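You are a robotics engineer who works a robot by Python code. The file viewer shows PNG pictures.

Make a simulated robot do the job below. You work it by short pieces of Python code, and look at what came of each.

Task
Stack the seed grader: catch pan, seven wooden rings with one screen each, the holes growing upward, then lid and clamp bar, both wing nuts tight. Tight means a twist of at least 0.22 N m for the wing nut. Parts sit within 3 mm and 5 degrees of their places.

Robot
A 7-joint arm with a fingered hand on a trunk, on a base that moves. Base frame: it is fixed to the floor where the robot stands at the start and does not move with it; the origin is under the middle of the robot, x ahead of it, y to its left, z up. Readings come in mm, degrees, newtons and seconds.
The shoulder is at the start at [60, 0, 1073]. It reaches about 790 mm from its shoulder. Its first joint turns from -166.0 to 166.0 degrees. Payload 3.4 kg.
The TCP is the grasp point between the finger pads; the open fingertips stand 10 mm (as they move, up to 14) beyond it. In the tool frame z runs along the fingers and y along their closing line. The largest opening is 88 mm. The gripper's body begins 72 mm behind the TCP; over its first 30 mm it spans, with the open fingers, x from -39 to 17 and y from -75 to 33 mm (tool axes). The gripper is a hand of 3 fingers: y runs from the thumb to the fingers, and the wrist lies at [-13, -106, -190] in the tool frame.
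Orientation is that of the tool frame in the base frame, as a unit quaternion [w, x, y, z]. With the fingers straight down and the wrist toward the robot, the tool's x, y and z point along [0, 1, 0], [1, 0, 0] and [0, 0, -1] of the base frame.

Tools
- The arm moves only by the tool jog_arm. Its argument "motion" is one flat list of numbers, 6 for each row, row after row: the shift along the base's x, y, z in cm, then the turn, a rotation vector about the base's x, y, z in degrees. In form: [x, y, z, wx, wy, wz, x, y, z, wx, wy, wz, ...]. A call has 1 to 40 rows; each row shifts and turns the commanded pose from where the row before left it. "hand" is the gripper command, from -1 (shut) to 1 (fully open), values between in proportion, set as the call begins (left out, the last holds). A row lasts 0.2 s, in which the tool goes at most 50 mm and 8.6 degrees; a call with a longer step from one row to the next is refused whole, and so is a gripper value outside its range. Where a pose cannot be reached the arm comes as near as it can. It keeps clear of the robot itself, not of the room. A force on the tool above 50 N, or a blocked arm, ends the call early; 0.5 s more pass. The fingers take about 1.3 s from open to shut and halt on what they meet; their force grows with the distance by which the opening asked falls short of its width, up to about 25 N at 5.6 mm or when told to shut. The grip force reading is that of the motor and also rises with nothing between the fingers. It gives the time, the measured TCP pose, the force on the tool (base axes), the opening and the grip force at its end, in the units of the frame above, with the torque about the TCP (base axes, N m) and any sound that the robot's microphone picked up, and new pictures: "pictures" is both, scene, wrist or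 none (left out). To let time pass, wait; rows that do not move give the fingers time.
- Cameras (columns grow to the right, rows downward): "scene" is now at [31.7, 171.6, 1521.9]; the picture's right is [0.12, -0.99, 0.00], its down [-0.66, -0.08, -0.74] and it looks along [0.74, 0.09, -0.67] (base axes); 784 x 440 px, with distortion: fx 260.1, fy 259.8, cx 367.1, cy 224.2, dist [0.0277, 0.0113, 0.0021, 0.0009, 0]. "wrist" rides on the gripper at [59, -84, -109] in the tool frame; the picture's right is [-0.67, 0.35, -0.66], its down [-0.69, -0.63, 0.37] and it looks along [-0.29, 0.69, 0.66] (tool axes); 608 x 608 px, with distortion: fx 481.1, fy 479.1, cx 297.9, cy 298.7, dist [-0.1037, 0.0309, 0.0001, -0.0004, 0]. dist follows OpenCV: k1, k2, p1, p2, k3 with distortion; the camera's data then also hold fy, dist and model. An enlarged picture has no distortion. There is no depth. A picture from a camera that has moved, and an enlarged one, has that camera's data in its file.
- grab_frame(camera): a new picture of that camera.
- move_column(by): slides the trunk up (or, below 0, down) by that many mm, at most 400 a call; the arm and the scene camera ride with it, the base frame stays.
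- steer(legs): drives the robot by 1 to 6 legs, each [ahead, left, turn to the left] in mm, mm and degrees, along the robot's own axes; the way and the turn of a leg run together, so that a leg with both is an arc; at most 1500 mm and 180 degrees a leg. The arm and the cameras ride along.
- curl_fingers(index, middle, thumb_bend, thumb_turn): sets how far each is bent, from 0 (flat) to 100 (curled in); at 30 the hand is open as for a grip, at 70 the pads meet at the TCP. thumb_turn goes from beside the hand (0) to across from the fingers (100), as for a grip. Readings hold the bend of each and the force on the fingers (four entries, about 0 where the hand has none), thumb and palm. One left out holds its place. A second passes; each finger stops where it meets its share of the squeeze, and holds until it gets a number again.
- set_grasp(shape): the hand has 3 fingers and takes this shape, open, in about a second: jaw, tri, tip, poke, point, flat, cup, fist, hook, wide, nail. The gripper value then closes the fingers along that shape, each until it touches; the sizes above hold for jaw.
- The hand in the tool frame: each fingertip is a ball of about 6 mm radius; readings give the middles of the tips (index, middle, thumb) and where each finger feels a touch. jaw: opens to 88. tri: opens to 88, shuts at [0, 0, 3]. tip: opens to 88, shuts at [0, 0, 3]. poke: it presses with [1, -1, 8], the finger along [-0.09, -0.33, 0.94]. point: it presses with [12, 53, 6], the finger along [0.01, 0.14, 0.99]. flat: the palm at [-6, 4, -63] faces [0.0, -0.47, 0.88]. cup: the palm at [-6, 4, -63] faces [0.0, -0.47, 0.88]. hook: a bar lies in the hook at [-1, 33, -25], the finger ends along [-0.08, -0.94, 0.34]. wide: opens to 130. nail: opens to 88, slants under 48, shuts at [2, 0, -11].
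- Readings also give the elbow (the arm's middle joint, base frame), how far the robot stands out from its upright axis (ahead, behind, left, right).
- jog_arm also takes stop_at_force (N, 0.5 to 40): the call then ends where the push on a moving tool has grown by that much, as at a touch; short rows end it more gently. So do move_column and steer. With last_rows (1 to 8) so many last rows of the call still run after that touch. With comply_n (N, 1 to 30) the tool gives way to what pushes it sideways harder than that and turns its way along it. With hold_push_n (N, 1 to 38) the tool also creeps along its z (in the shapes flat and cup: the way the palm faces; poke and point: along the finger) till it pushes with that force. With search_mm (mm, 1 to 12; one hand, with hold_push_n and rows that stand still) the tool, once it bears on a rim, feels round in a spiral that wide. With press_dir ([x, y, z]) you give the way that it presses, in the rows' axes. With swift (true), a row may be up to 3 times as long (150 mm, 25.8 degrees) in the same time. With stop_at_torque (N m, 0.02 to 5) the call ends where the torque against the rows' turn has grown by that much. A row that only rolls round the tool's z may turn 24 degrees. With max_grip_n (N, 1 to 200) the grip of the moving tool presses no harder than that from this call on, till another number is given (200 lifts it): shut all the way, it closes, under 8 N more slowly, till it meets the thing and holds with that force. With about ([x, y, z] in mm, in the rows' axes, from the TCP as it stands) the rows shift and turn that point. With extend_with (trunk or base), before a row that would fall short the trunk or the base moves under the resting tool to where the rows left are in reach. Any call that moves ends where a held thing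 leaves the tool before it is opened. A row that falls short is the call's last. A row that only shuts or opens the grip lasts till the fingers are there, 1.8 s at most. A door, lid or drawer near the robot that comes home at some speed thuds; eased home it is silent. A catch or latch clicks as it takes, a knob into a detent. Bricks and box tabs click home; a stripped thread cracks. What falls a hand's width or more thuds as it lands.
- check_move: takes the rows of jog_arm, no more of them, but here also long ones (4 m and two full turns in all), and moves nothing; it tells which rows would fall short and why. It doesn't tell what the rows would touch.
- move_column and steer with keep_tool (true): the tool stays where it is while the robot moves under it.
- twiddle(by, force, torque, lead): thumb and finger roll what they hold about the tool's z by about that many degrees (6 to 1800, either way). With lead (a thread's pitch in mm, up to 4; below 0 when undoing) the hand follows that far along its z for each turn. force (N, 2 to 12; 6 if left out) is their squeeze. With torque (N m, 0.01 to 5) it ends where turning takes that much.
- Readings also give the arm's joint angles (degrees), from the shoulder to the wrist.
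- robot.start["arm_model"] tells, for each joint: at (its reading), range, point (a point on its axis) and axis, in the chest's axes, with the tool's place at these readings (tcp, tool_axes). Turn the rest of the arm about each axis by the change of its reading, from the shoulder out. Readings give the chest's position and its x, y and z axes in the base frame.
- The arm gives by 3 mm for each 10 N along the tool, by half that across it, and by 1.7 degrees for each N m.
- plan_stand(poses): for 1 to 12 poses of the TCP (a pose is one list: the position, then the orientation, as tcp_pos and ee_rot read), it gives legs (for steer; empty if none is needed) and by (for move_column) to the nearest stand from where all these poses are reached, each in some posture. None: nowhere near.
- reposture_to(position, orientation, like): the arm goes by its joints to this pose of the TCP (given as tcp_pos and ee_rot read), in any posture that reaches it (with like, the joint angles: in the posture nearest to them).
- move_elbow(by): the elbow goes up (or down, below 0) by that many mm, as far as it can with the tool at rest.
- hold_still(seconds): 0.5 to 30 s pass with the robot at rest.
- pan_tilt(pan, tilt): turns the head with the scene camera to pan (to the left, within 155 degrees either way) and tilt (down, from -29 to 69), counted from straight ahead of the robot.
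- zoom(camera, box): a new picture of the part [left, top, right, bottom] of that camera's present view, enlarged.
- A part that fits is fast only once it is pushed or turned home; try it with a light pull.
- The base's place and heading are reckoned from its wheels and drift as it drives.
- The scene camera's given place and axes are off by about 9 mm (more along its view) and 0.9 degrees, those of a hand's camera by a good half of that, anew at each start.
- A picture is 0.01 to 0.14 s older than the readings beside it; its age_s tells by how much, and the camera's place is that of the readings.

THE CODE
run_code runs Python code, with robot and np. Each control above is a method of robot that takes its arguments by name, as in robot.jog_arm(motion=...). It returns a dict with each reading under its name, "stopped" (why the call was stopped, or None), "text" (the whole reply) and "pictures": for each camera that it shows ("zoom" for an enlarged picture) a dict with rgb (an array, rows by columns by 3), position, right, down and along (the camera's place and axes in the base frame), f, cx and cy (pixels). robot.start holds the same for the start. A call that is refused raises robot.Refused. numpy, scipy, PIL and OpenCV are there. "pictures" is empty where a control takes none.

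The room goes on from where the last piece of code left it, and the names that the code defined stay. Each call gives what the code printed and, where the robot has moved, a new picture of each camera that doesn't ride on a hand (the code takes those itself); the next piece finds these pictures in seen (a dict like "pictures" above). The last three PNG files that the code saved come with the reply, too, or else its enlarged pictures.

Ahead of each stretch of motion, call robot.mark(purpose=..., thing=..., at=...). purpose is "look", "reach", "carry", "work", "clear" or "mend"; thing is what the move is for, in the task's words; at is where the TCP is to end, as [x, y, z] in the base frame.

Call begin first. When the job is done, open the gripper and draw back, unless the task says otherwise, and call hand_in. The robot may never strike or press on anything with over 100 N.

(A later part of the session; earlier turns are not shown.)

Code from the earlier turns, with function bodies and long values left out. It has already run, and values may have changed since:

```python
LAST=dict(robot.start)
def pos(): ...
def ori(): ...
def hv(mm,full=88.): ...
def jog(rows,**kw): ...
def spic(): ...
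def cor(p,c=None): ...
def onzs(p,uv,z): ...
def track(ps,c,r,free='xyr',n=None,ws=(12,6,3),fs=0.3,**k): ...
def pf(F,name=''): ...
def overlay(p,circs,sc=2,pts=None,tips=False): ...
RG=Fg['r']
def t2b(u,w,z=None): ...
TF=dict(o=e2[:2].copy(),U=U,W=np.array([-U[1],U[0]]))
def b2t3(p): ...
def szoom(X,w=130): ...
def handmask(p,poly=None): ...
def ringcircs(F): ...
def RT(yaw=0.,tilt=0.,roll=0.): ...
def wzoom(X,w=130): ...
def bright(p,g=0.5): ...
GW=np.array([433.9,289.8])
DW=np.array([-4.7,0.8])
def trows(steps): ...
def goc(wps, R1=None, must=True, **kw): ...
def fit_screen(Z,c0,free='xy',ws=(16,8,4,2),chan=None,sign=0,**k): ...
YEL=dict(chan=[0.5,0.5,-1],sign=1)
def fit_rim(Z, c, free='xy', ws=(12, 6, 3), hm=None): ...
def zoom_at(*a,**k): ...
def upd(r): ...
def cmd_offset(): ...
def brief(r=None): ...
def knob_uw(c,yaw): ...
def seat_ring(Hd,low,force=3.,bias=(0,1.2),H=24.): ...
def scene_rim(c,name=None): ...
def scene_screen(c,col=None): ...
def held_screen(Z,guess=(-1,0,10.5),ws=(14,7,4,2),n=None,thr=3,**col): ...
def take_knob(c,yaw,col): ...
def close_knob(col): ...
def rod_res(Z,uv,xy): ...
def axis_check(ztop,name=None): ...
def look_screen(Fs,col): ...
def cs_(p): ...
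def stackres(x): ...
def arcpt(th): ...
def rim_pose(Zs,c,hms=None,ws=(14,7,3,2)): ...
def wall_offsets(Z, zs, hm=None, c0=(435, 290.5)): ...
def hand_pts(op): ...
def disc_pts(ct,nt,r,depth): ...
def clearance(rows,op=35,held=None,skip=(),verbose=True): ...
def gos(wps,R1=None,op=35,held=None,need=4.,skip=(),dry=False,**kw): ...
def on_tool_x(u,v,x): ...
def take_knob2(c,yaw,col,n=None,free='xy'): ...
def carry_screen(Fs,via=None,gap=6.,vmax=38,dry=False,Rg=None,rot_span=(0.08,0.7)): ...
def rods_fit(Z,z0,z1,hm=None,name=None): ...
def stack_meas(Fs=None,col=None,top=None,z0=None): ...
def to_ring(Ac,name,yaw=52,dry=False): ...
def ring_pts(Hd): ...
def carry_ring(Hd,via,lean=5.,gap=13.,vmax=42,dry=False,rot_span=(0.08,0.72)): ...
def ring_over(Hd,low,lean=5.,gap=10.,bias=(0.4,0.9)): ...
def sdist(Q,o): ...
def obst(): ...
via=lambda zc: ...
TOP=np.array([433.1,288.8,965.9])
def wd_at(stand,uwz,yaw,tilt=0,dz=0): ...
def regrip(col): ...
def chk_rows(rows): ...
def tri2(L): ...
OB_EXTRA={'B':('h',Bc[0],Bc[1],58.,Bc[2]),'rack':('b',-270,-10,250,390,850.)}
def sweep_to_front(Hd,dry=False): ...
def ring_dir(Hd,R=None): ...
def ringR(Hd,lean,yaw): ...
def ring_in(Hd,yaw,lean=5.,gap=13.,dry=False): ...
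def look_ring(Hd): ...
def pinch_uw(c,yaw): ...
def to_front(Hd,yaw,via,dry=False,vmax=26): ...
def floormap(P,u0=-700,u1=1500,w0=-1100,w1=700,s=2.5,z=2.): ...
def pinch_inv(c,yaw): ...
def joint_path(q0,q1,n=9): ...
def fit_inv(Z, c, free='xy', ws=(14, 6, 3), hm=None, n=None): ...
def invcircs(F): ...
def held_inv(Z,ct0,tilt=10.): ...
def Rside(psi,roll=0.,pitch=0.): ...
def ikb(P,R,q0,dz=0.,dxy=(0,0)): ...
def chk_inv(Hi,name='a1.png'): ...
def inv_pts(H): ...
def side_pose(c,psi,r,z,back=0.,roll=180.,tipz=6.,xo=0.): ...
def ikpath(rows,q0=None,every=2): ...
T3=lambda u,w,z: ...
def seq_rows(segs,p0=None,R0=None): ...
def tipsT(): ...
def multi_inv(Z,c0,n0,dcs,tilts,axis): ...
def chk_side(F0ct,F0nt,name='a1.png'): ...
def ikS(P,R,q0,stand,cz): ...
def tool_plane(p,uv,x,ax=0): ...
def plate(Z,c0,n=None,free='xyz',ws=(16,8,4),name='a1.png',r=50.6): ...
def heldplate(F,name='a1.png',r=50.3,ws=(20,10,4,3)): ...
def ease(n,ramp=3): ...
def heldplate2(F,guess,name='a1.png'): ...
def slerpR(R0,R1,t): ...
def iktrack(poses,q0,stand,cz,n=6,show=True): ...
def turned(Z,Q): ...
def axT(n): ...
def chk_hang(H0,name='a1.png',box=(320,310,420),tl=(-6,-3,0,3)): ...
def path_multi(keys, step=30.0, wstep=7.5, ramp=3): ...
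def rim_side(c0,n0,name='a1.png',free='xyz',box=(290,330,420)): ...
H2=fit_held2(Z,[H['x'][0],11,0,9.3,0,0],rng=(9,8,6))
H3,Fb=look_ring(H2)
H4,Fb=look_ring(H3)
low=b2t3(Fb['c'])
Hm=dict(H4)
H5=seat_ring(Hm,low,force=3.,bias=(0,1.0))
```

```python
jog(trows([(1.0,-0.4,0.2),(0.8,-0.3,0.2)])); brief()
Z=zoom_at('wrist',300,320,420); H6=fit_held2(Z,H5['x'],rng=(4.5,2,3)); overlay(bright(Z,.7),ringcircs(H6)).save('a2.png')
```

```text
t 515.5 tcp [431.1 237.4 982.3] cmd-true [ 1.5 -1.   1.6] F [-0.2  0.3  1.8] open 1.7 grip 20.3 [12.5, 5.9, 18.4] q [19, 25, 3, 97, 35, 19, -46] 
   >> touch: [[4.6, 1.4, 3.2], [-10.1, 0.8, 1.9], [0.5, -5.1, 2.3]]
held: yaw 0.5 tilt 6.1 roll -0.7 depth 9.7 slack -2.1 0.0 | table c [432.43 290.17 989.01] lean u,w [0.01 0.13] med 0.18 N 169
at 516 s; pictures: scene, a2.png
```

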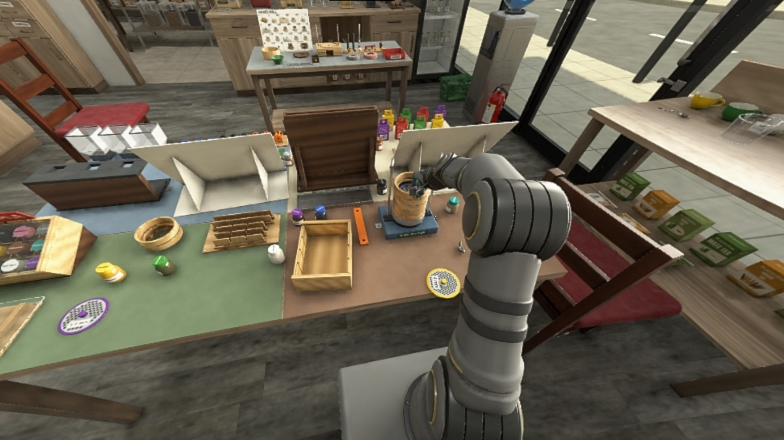

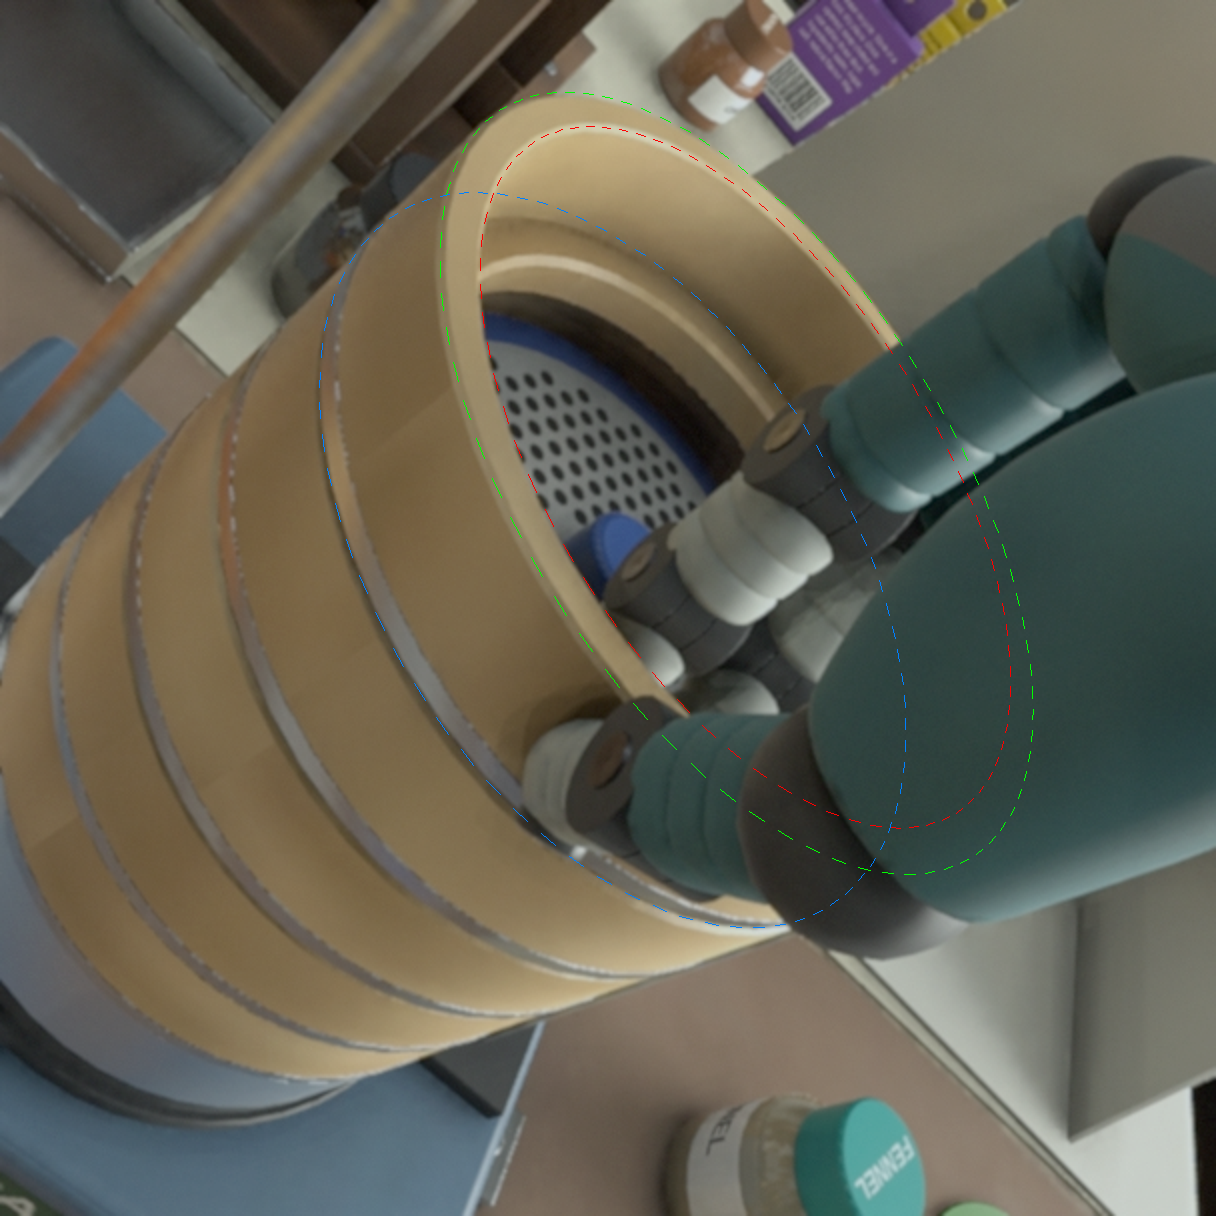

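```python
jog(trows([(1.1,-0.5,0.0)])); brief()
robot.mark(purpose='clear',thing='wooden ring 5',at=[float(x) for x in pos()+[0,0,36]])
r=jog(np.r_[np.zeros((3,6)),trows([(0,0,8),(0,0,14),(0,0,14)])],hand=hv(32,130)); brief(); print(LAST['fingertips'])
TOP=np.array([432.6,289.4,989.8])
ax,Fb,_=stack_meas()
s5=scene_rim(TOP,'a2.png')
c4=scene_screen((476,13),YEL); print(c4)
```

```text
t 516.0 tcp [433.6 234.4 984.5] cmd-true [ 0.1  1.5 -0.7] F [-0.4  0.1  0.5] open 1.7 grip 19.8 [12.2, 6.1, 18.6] q [20, 25, 3, 97, 35, 20, -47] 
   >> touch: [[4.6, 1.2, 3.1], [-11.5, 0.2, 2.7], [-0.9, -5.1, 2.0]]
t 518.9 tcp [ 435.2  237.3 1018.1] cmd-true [-1.3 -1.4  1.7] F [-0.1 -0.1 -0.1] open 31.9 grip 0.0 [0.1, 0.0, 0.0] q [17, 22, -1, 94, 31, 25, -41] 
[[4.4, 21.8, 3.5], [-9.5, 21.0, 3.2], [0.2, -21.8, 2.1]]
Traceback (most recent call last):
  File "code106", line 6, in rods_fit
    s=least_squares(lambda x:np.concatenate([rod_res(Z,uv,xy+x[0]*TF['U']+x[1]*TF['W']) for xy,uv in out]),[0.,0.],loss='cauchy',f_scale=0.2)
  File "code106", line 6, in <lambda>
    s=least_squares(lambda x:np.concatenate([rod_res(Z,uv,xy+x[0]*TF['U']+x[1]*TF['W']) for xy,uv in out]),[0.,0.],loss='cauchy',f_scale=0.2)
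                                             ~~~~~~~^^^^^^^^^^^^^^^^^^^^^^^^^^^^^^^^^^^
  File "code83", line 20, in rod_res
    o,d=rays(cor(Z),uv); v=np.asarray(xy)[:2]-o[:2]; return (d[:,0]*v[1]-d[:,1]*v[0])/np.linalg.norm(d[:,:2],axis=1)
        ~~~~^^^^^^^^^^^
  File "code14", line 28, in rays
    pts=cv2.undistortPointsIter(uv,K_of(p),D_of(p),None,None,(cv2.TERM_CRITERIA_COUNT|cv2.TERM_CRITERIA_EPS,30,1e-9))[:,0]
        ~~~~~~~~~~~~~~~~~~~~~~~^^^^^^^^^^^^^^^^^^^^^^^^^^^^^^^^^^^^^^^^^^^^^^^^^^^^^^^^^^^^^^^^^^^^^^^^^^^^^^^^^^^^^^
cv2.error: OpenCV(4.12.0) /io/opencv/modules/calib3d/src/undistort.dispatch.cpp:347: error: (-215:Assertion failed) CV_IS_MAT(_src) && CV_IS_MAT(_dst) && (_src->rows == 1 || _src->cols == 1) && (_dst->rows == 1 || _dst->cols == 1) && _src->cols + _src->rows - 1 == _dst->rows + _dst->cols - 1 && (CV_MAT_TYPE(_src->type) == CV_32FC2 || CV_MAT_TYPE(_src->type) == CV_64FC2) && (CV_MAT_TYPE(_dst->type) == CV_32FC2 || CV_MAT_TYPE(_dst->type) == CV_64FC2) in function 'cvUndistortPointsInternal'
at 519 s; pictures: scene, 2927_zoom.png
```

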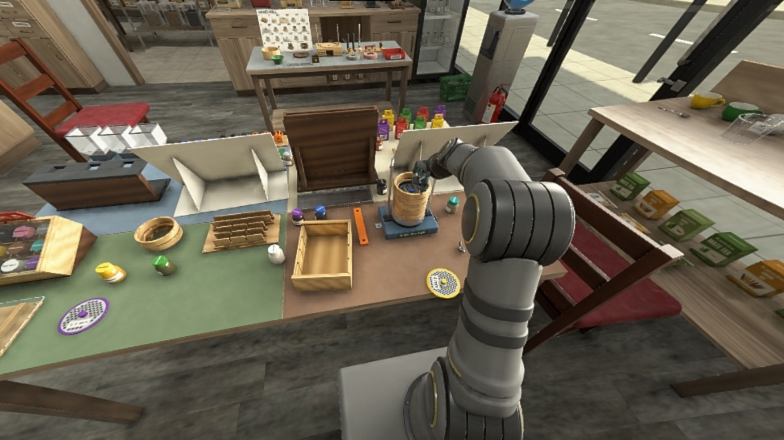

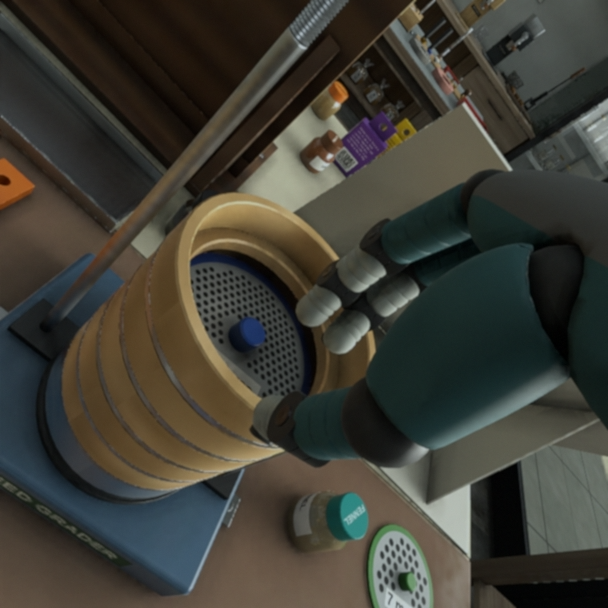

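```python
Z=zoom_at('wrist',270,330,330); Fb=fit_rim(Z,t2b(*TOP),ws=(10,5,3,2),hm=handmask(Z))
s5=scene_rim(TOP,'a2.png')
c4=scene_screen((478,13),YEL); print(c4)
yaw=15.; ku=knob_uw(c4,yaw)
robot.mark(purpose='reach',thing='4 mm screen',at=[float(x) for x in T3(*ku,812.5)])
OB_EXTRA.pop('s4',None)
r=gos([T3(440,150,1018),T3(ku[0],ku[1]+10,900),T3(*ku,820)],RT(yaw),op=34,vmax=40,acc=9,blend=[40,40],hand=hv(34,130),need=6); brief()
Z=zoom_at('wrist',280,390,400); F=track([Z],t2b(*c4),RG,free='xy',ws=(14,7,3),thr=2,**YEL); print(b2t3(F['c']),F['N'],F['inl'],ori().T@(F['c']-pos())); overlay(Z,[F],tips=True).save('a1.png')
```

```text
rim [433.05 287.41 989.8 ] med 0.08 inl 1.00 N 90
rim [436.65 287.75 989.8 ] med 0.16 inl 0.94 N 131
   -> [431.95 288.55 989.8 ]
 c [1481.6  -460.23  802.4 ] r 44.31 tilt [0. 0.] med 0.27 inl 1.00 N 180
[475.54  27.13 802.4 ]
clearance (13 rows): table 8.0 (row 12, pt 16), stack 21.0 (row 2, pt 8)
t 522.0 tcp [475.6  28.1 819.7] cmd-true [ 0.1 -2.1  0.4] F [ 1.3 -0.9  0.2] open 34.2 grip 0.1 [0.1, 0.0, 0.0] q [47, 29, 6, 131, 93, 28, -146] 
[474.58  27.4  802.4 ] 142 1.0 [ 1.01 -0.4  17.33]
at 522 s; pictures: scene, a2.png, a1.png
```

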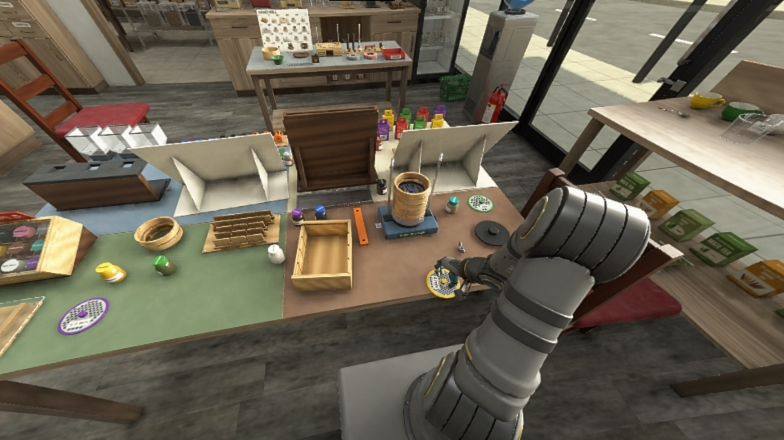

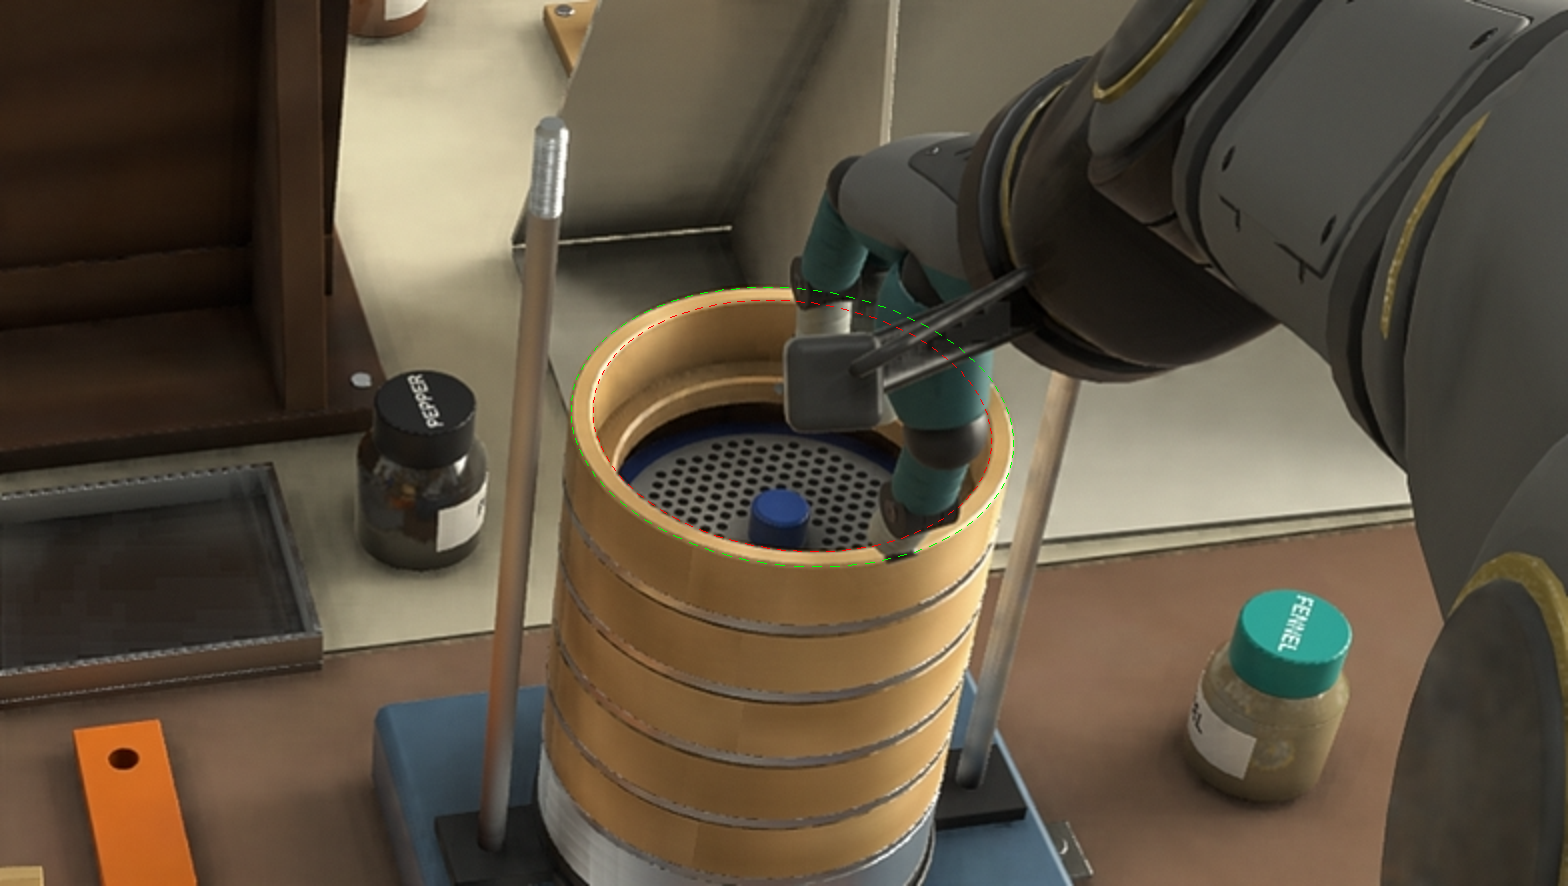

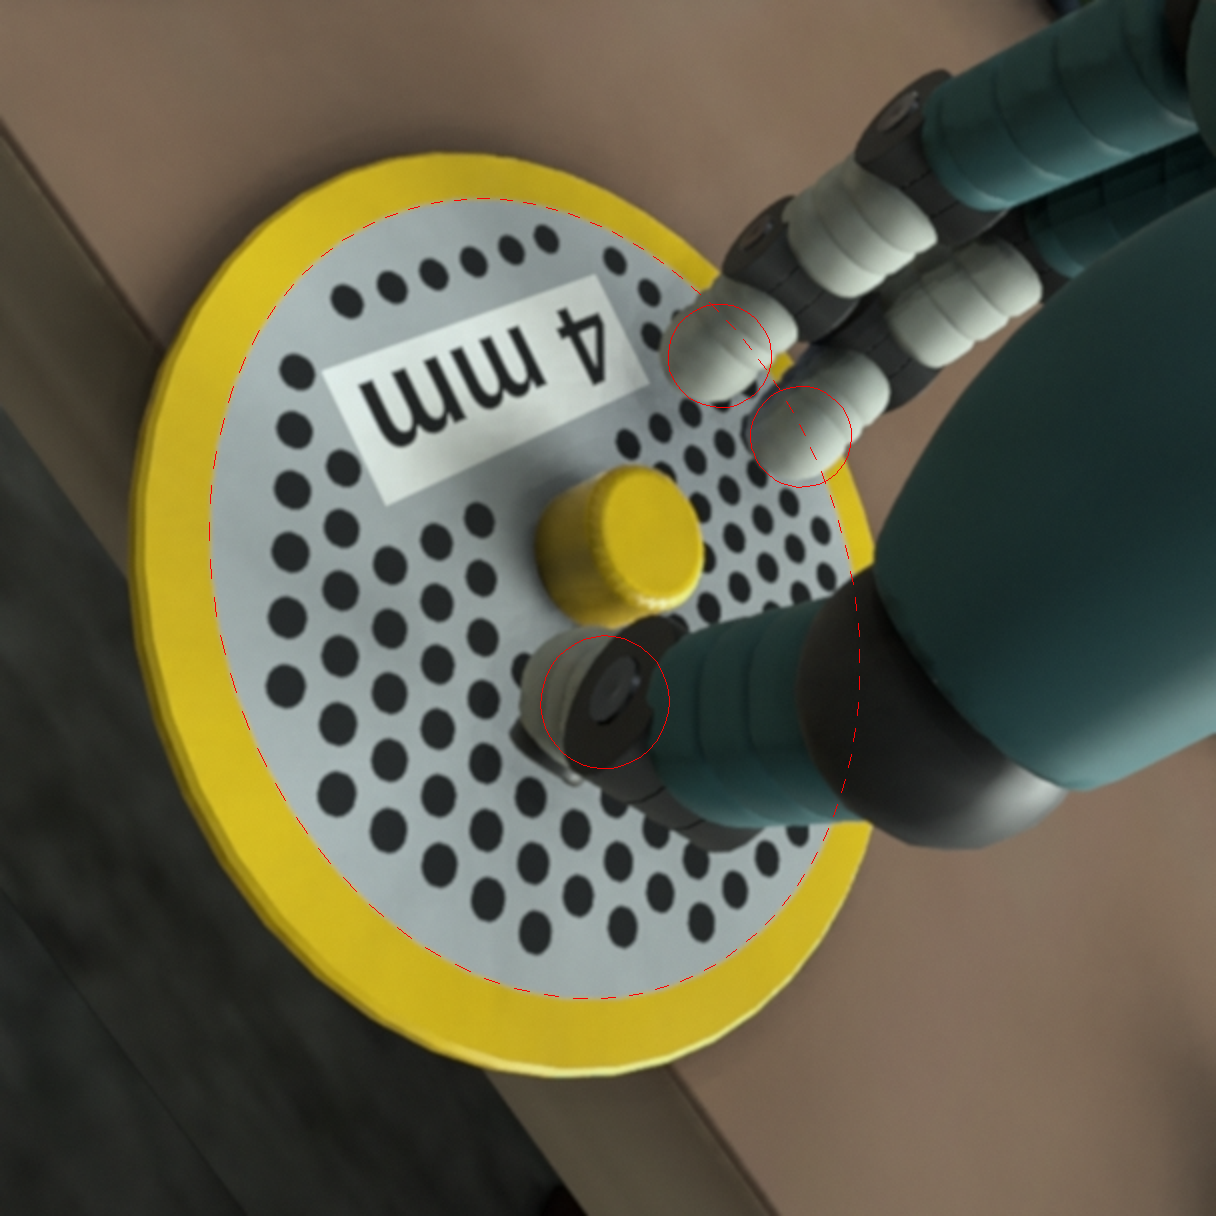

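```python
E=[b2t3(onzs(cor(Z),np.array([uv],float),800.5)[0]) for uv in ((2,62),(335,532))]; print(E, tipsT())
k=take_knob2(b2t3(F['c']),yaw,YEL)
Fs=close_knob(YEL); print(LAST['fingertips'])
```

```text
[array([405.36,   0.43, 800.5 ]), array([518.38,   0.16, 800.5 ])] [[464.7  49.  816.5]
 [478.7  53.4 816.3]
 [481.5   6.3 817.7]]
knob [474.58  27.39 802.4 ] in tool [ 1.01 -0.4  17.33] N 142 med 0.06 inl 1.00
t 524.7 tcp [474.   24.2 813.4] cmd-true [0.6 1.2 0.3] F [ 0.3  0.  -0.4] open 35.2 grip 0.1 [0.1, 0.1, 0.0] q [47, 30, 6, 132, 96, 28, -149] 
   >> a touch in row 7; it went on from row 10
in tool [-1.4   1.6  11.02]
t 526.9 tcp [474.1  24.7 813.1] cmd-true [0.5 0.8 0.6] F [ 1.1 -0.5 -0.6] open 7.4 grip 10.8 [5.3, 3.8, 8.3] q [47, 30, 6, 132, 96, 28, -149] 
   >> mean force: [0.05, -0.12, 0.32] / touch: [[3.6, 4.0, 4.3], [-6.5, 6.7, 3.0], [-0.8, -7.3, 2.1]]
screen: tool [-2.56 -0.37 10.98] table [476.57  24.96 802.14] lean u,w [-0.23  0.12] med 0.00 inl 1.00 N 137
[[5.6, 6.0, 4.1], [-8.5, 10.1, 2.4], [-0.2, -12.2, 2.8]]
at 527 s; pictures: scene, a1.png
```

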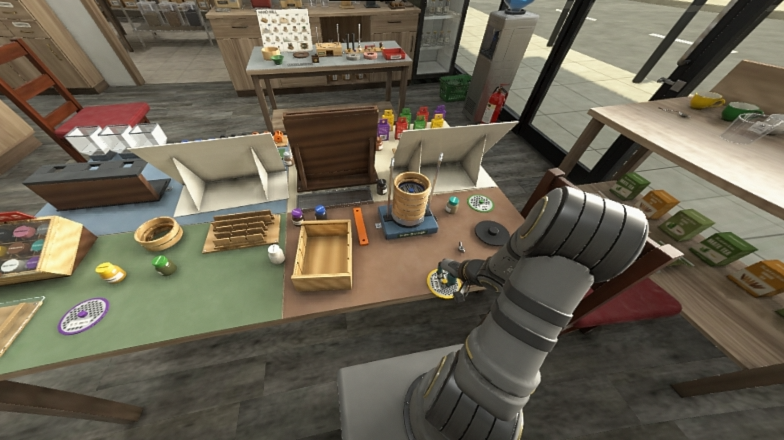

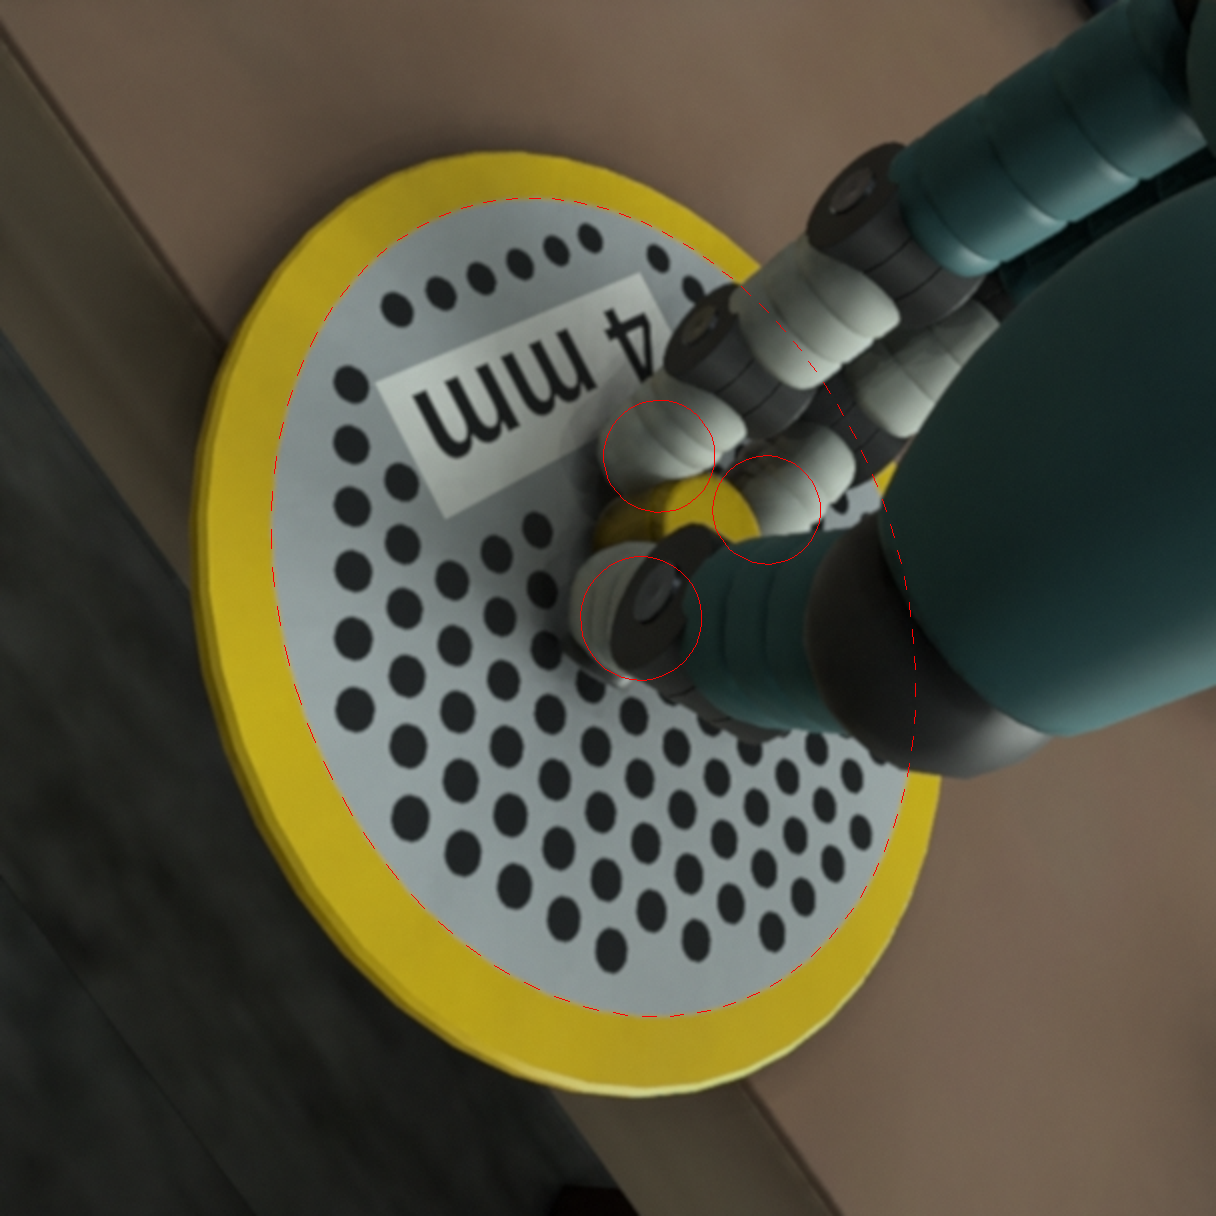

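```python
TOP=np.array([432.5,288.4,989.8])
robot.mark(purpose='carry',thing='4 mm screen',at=[float(x) for x in t2b(TOP[0],TOP[1],TOP[2]-7)])
r=goc([pos()+cmd_offset()+[0,0,14],T3(468,60,865)],None,vmax=18,acc=5,blend=12); brief(); print(LAST['fingertips'])
Z=zoom_at('wrist',280,390,400); Fs=held_screen(Z,Fs['tool'],thr=2,**YEL); overlay(Z,[Fs],tips=True).save('a1.png')
carry_screen(Fs,via=lambda zc:[(445,125,zc-20),(434,175,zc)],dry=True,vmax=32)
```

```text
t 528.7 tcp [469.7  58.7 865.1] cmd-true [-1.6  1.2  0.1] F [ 0.1 -0.1 -0.5] open 7.3 grip 14.1 [8.3, 5.8, 12.5] q [42, 22, 6, 128, 79, 27, -124] 
   >> touch: [[4.0, 3.5, 3.2], [-7.5, 7.3, 2.6], [0.5, -8.0, 2.6]]
[[5.4, 5.3, 3.6], [-8.5, 10.1, 2.4], [1.2, -11.8, 2.6]]
screen: tool [-2.35  0.02 10.76] table [471.89  59.31 854.33] lean u,w [0.27 1.2 ] med 0.01 inl 1.00 N 138
clearance (15 rows): stack 6.2 (row 14, pt 79), rodL 18.1 (row 14, pt 43), rodR 20.9 (row 14, pt 61)
every row is in reach
wrist distance 315.0 499.0
at 529 s; pictures: scene, a1.png
```

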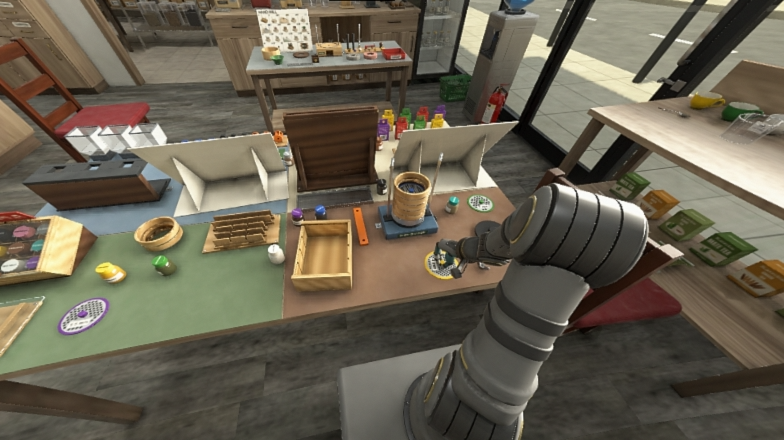

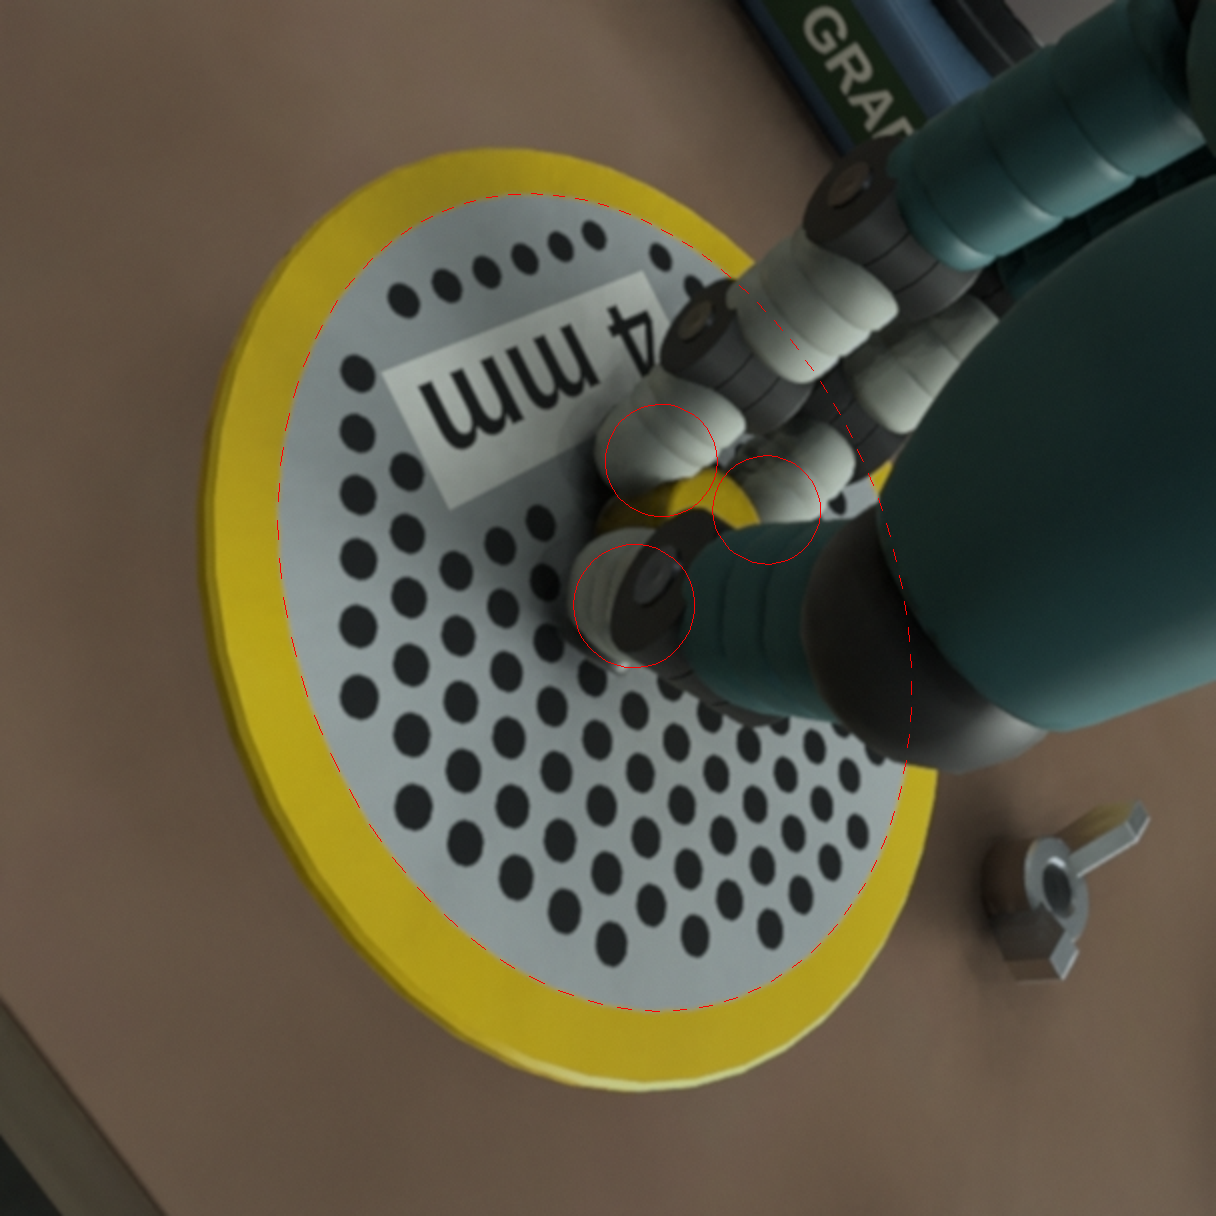

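```python
ZN2=wzoom(T3(617,59,811),100)
r=carry_screen(Fs,via=lambda zc:[(445,125,zc-20),(434,175,zc)],vmax=32); brief(); print(LAST['fingertips'])
Fs,Fb=look_screen(Fs,YEL); print(b2t3(Fs['c'])-b2t3(Fb['c']))
```

```text
clearance (15 rows): stack 6.2 (row 14, pt 79), rodL 18.1 (row 14, pt 43), rodR 20.9 (row 14, pt 61)
t 531.4 tcp [ 433.6  205.9 1022.5] cmd-true [-1.6  1.  -0.3] F [ 0.  -0.8 -0.7] open 0.0 grip 7.8 [0.0, 0.1, 0.0] q [15, 18, -3, 98, 24, 29, -35] | stopped
   >> heard: thud / stopped in row 12: the held thing left the tool; the commanded pose is now the measured one
[[4.7, 2.7, 4.0], [-8.9, 3.9, 2.9], [-1.1, -5.3, 3.1]]
screen: tool [-0.49  2.    9.41] table [ 434.08  208.66 1012.72] lean u,w [ 2.3  -0.36] med 0.06 inl 1.00 N 6
rim [433.22 288.94 989.8 ] med 0.06 inl 1.00 N 25
[  0.87 -80.27  22.92]
at 532 s; pictures: scene, a1.png
```

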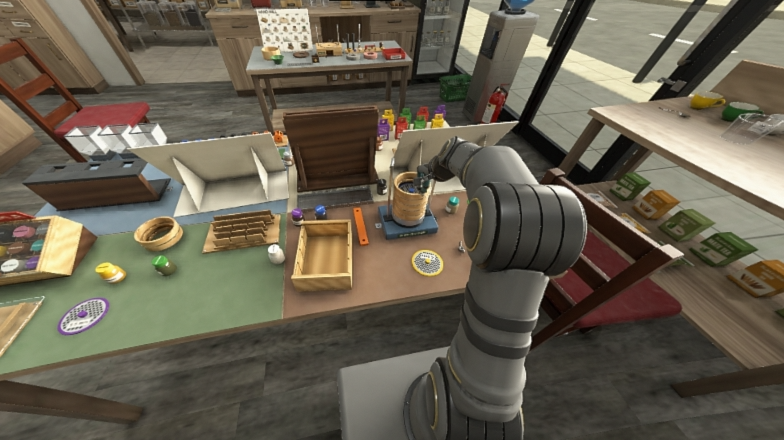

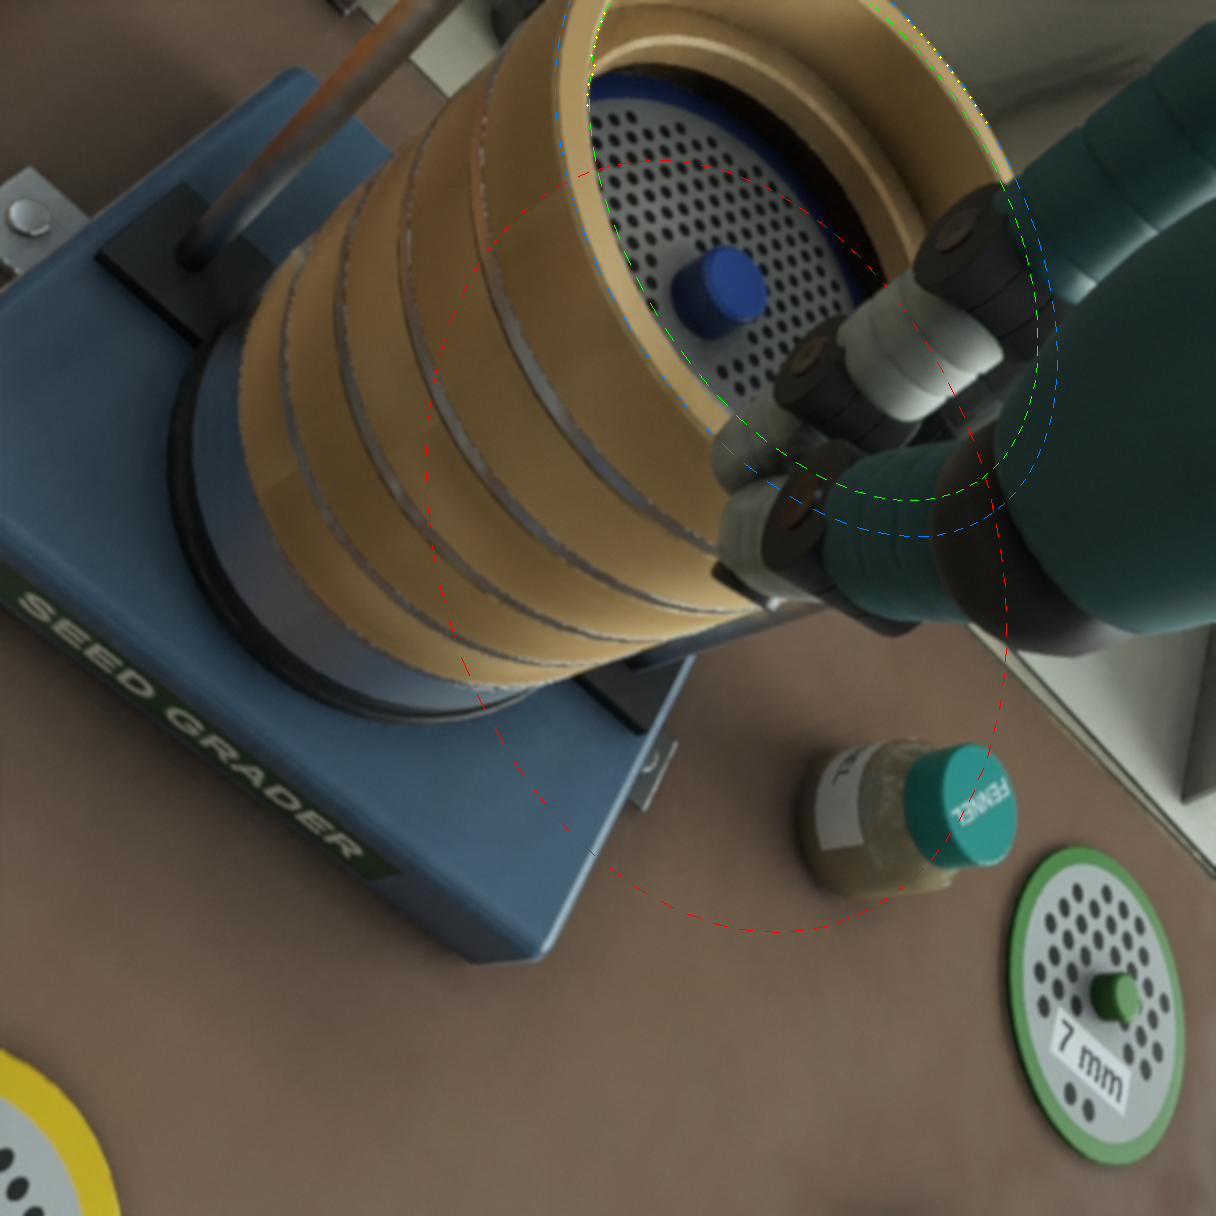

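```python
S=spic(); g=b2t3(onzs(cor(S),np.array([[427.,262.]]),802.4)[0]); print(g)
Zs=szoom(T3(*g),130); F=fit_screen(Zs,T3(*g),ws=(20,10,4,2),**YEL); pf(F); c4=b2t3(F['c']); c4[:2]+=DW; print(c4); overlay(Zs,[F]).save('a2.png')
yaw=5.; ku=knob_uw(c4,yaw)
robot.mark(purpose='mend',thing='4 mm screen, dropped on the table',at=[float(x) for x in T3(*ku,812.5)])
r=gos([T3(436,150,1005),T3(ku[0],ku[1]+5,900),T3(*ku,820)],RT(yaw),op=34,vmax=40,acc=9,blend=[40,40],hand=hv(32,130),need=6); brief(); print(LAST['fingertips'])
Z=zoom_at('wrist',280,390,400); F=track([Z],t2b(*c4),RG,free='xy',ws=(14,7,3),thr=2,**YEL); print(b2t3(F['c']),F['N'],F['inl'],ori().T@(F['c']-pos())); overlay(Z,[F],tips=True).save('a1.png')
```

```text
[456.22 105.8  802.4 ]
 c [1410.48 -418.36  802.4 ] r 44.31 tilt [0. 0.] med 0.25 inl 1.00 N 180
[452.29 106.31 802.4 ]
clearance (11 rows): table 8.0 (row 10, pt 16), stack 21.3 (row 1, pt 0)
t 534.9 tcp [453.4 106.5 820.1] cmd-true [-1.4 -1.1 -0.1] F [ 0.1 -0.5  0. ] open 30.8 grip 0.0 [0.0, 0.1, 0.1] q [41, 34, 15, 122, 117, 14, -150] 
[[5.0, 21.8, 4.6], [-9.7, 22.8, 3.0], [0.0, -23.5, 3.7]]
[452.58 105.67 802.4 ] 143 1.0 [ 0.94 -0.74 17.74]
at 535 s; pictures: scene, a2.png, a1.png
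```

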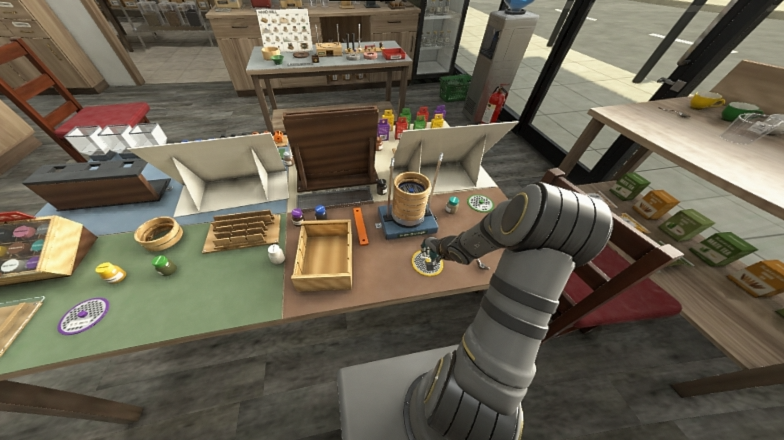

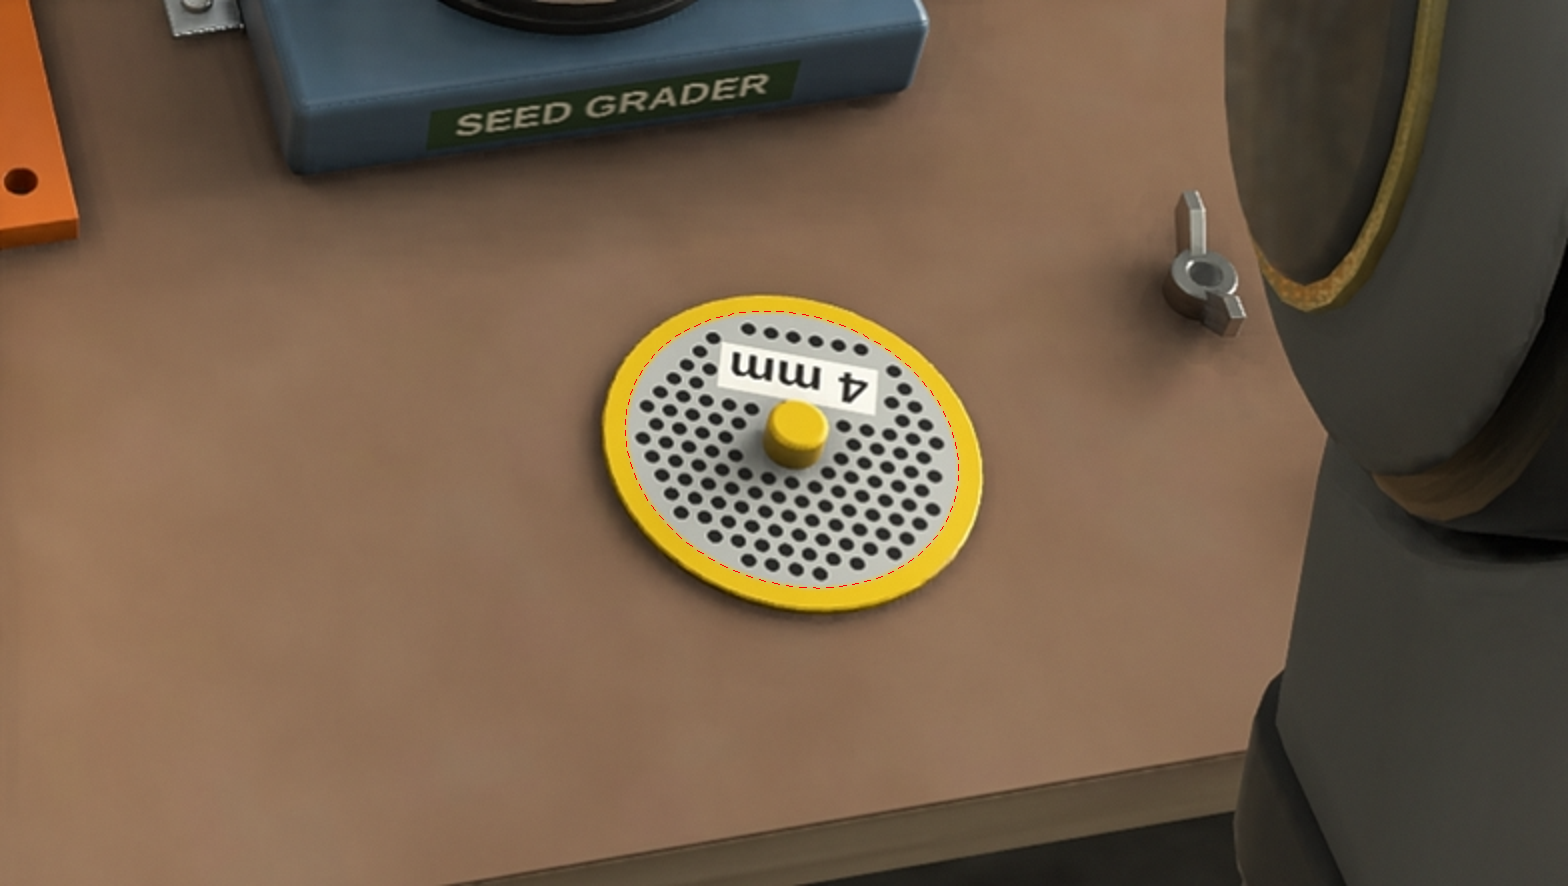

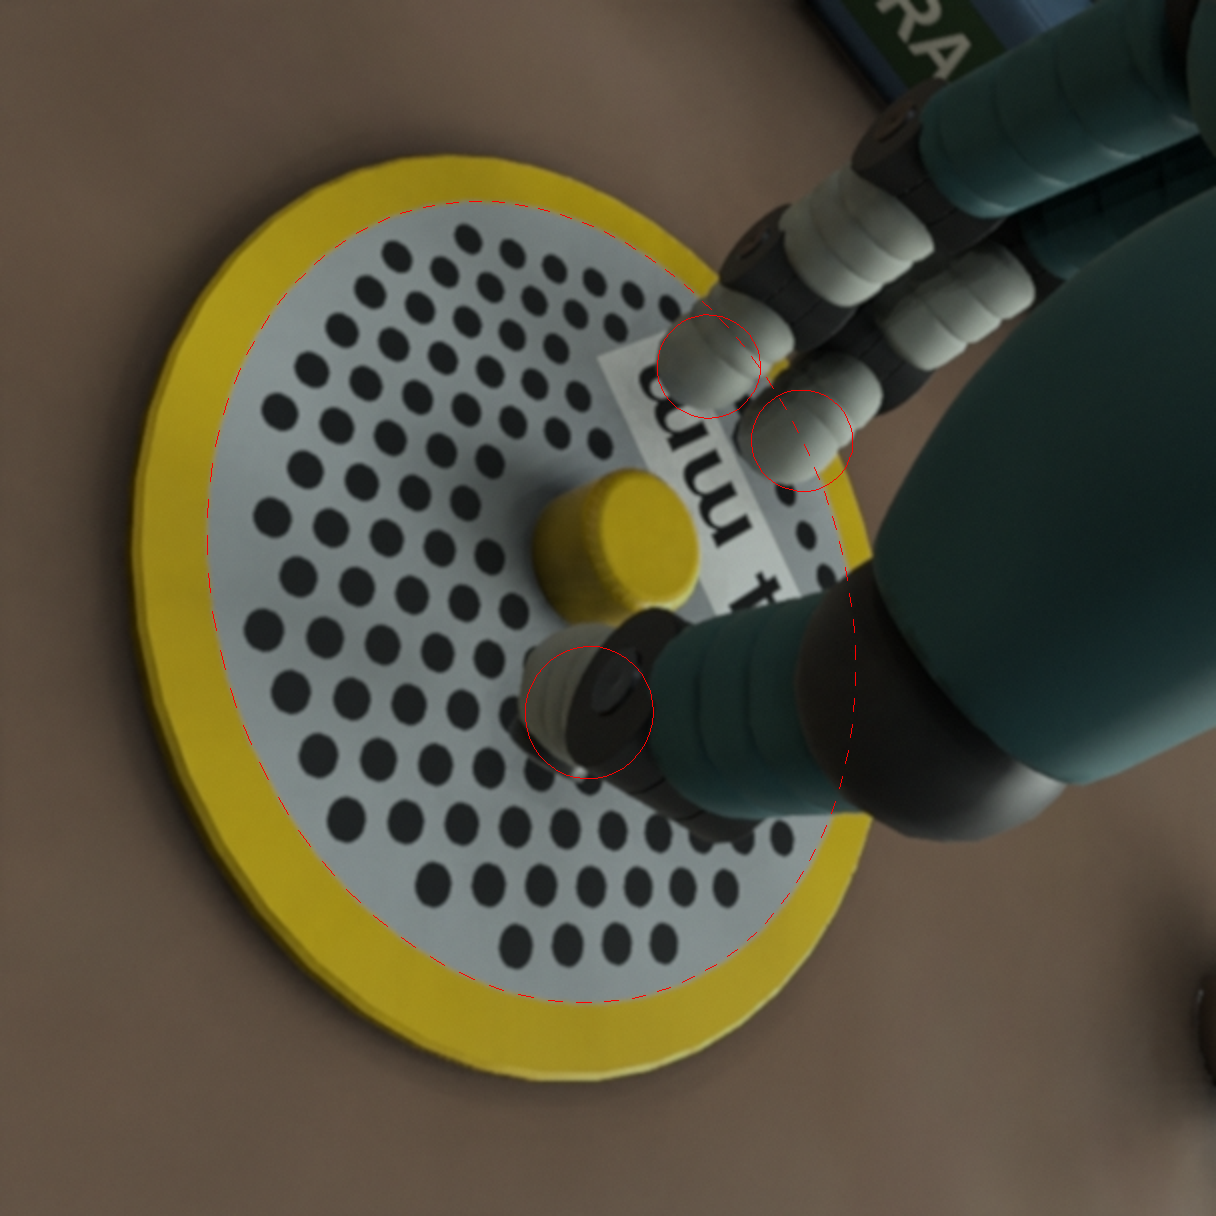

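```python
def knob_tool(col,guess=(0,0,11),name='a1.png'):
    Z=zoom_at('wrist',280,390,400); F=held_screen(Z,guess,thr=2,**col); overlay(Z,[F],tips=True).save(name); return F
F0=knob_tool(YEL,(0.9,-0.7,17.7))
R=ori(); e=R@np.array([F0['tool'][0]-0.3,F0['tool'][1]+0.0,0]); print(e)
d=F0['tool'][2]-10.3
jog([np.r_[e[:2]*0.05,-0.2,0,0,0],np.r_[e[:2]*0.05,-0.2,0,0,0]]+trows([(0,0,-1.3)]*int(np.ceil((d-4+2.5)/1.3))+[(0,0,0.3)]),stop_at_force=2.2,last_rows=1); brief()
F1=knob_tool(YEL)
```

```text
screen: tool [ 1.05 -0.9  17.36] table [452.49 105.5  802.78] lean u,w [-0.21  0.03] med 0.01 inl 1.00 N 143
[ 0.17 -1.16 -0.  ]
t 537.1 tcp [450.6 105.  813.5] cmd-true [ 0.6 -0.7 -0.5] F [-0.1 -0.4  0.4] open 31.8 grip 0.1 [0.6, 0.0, 0.2] q [39, 35, 13, 123, 120, 16, -153] 
   >> touch: [[9.0, 24.1, 10.3], -, -] / a touch in row 7; it went on from row 8
screen: tool [-1.6   0.37 10.78] table [452.18 105.55 802.68] lean u,w [-0.08  0.07] med 0.00 inl 1.00 N 136
at 537 s; pictures: scene, a1.png
```

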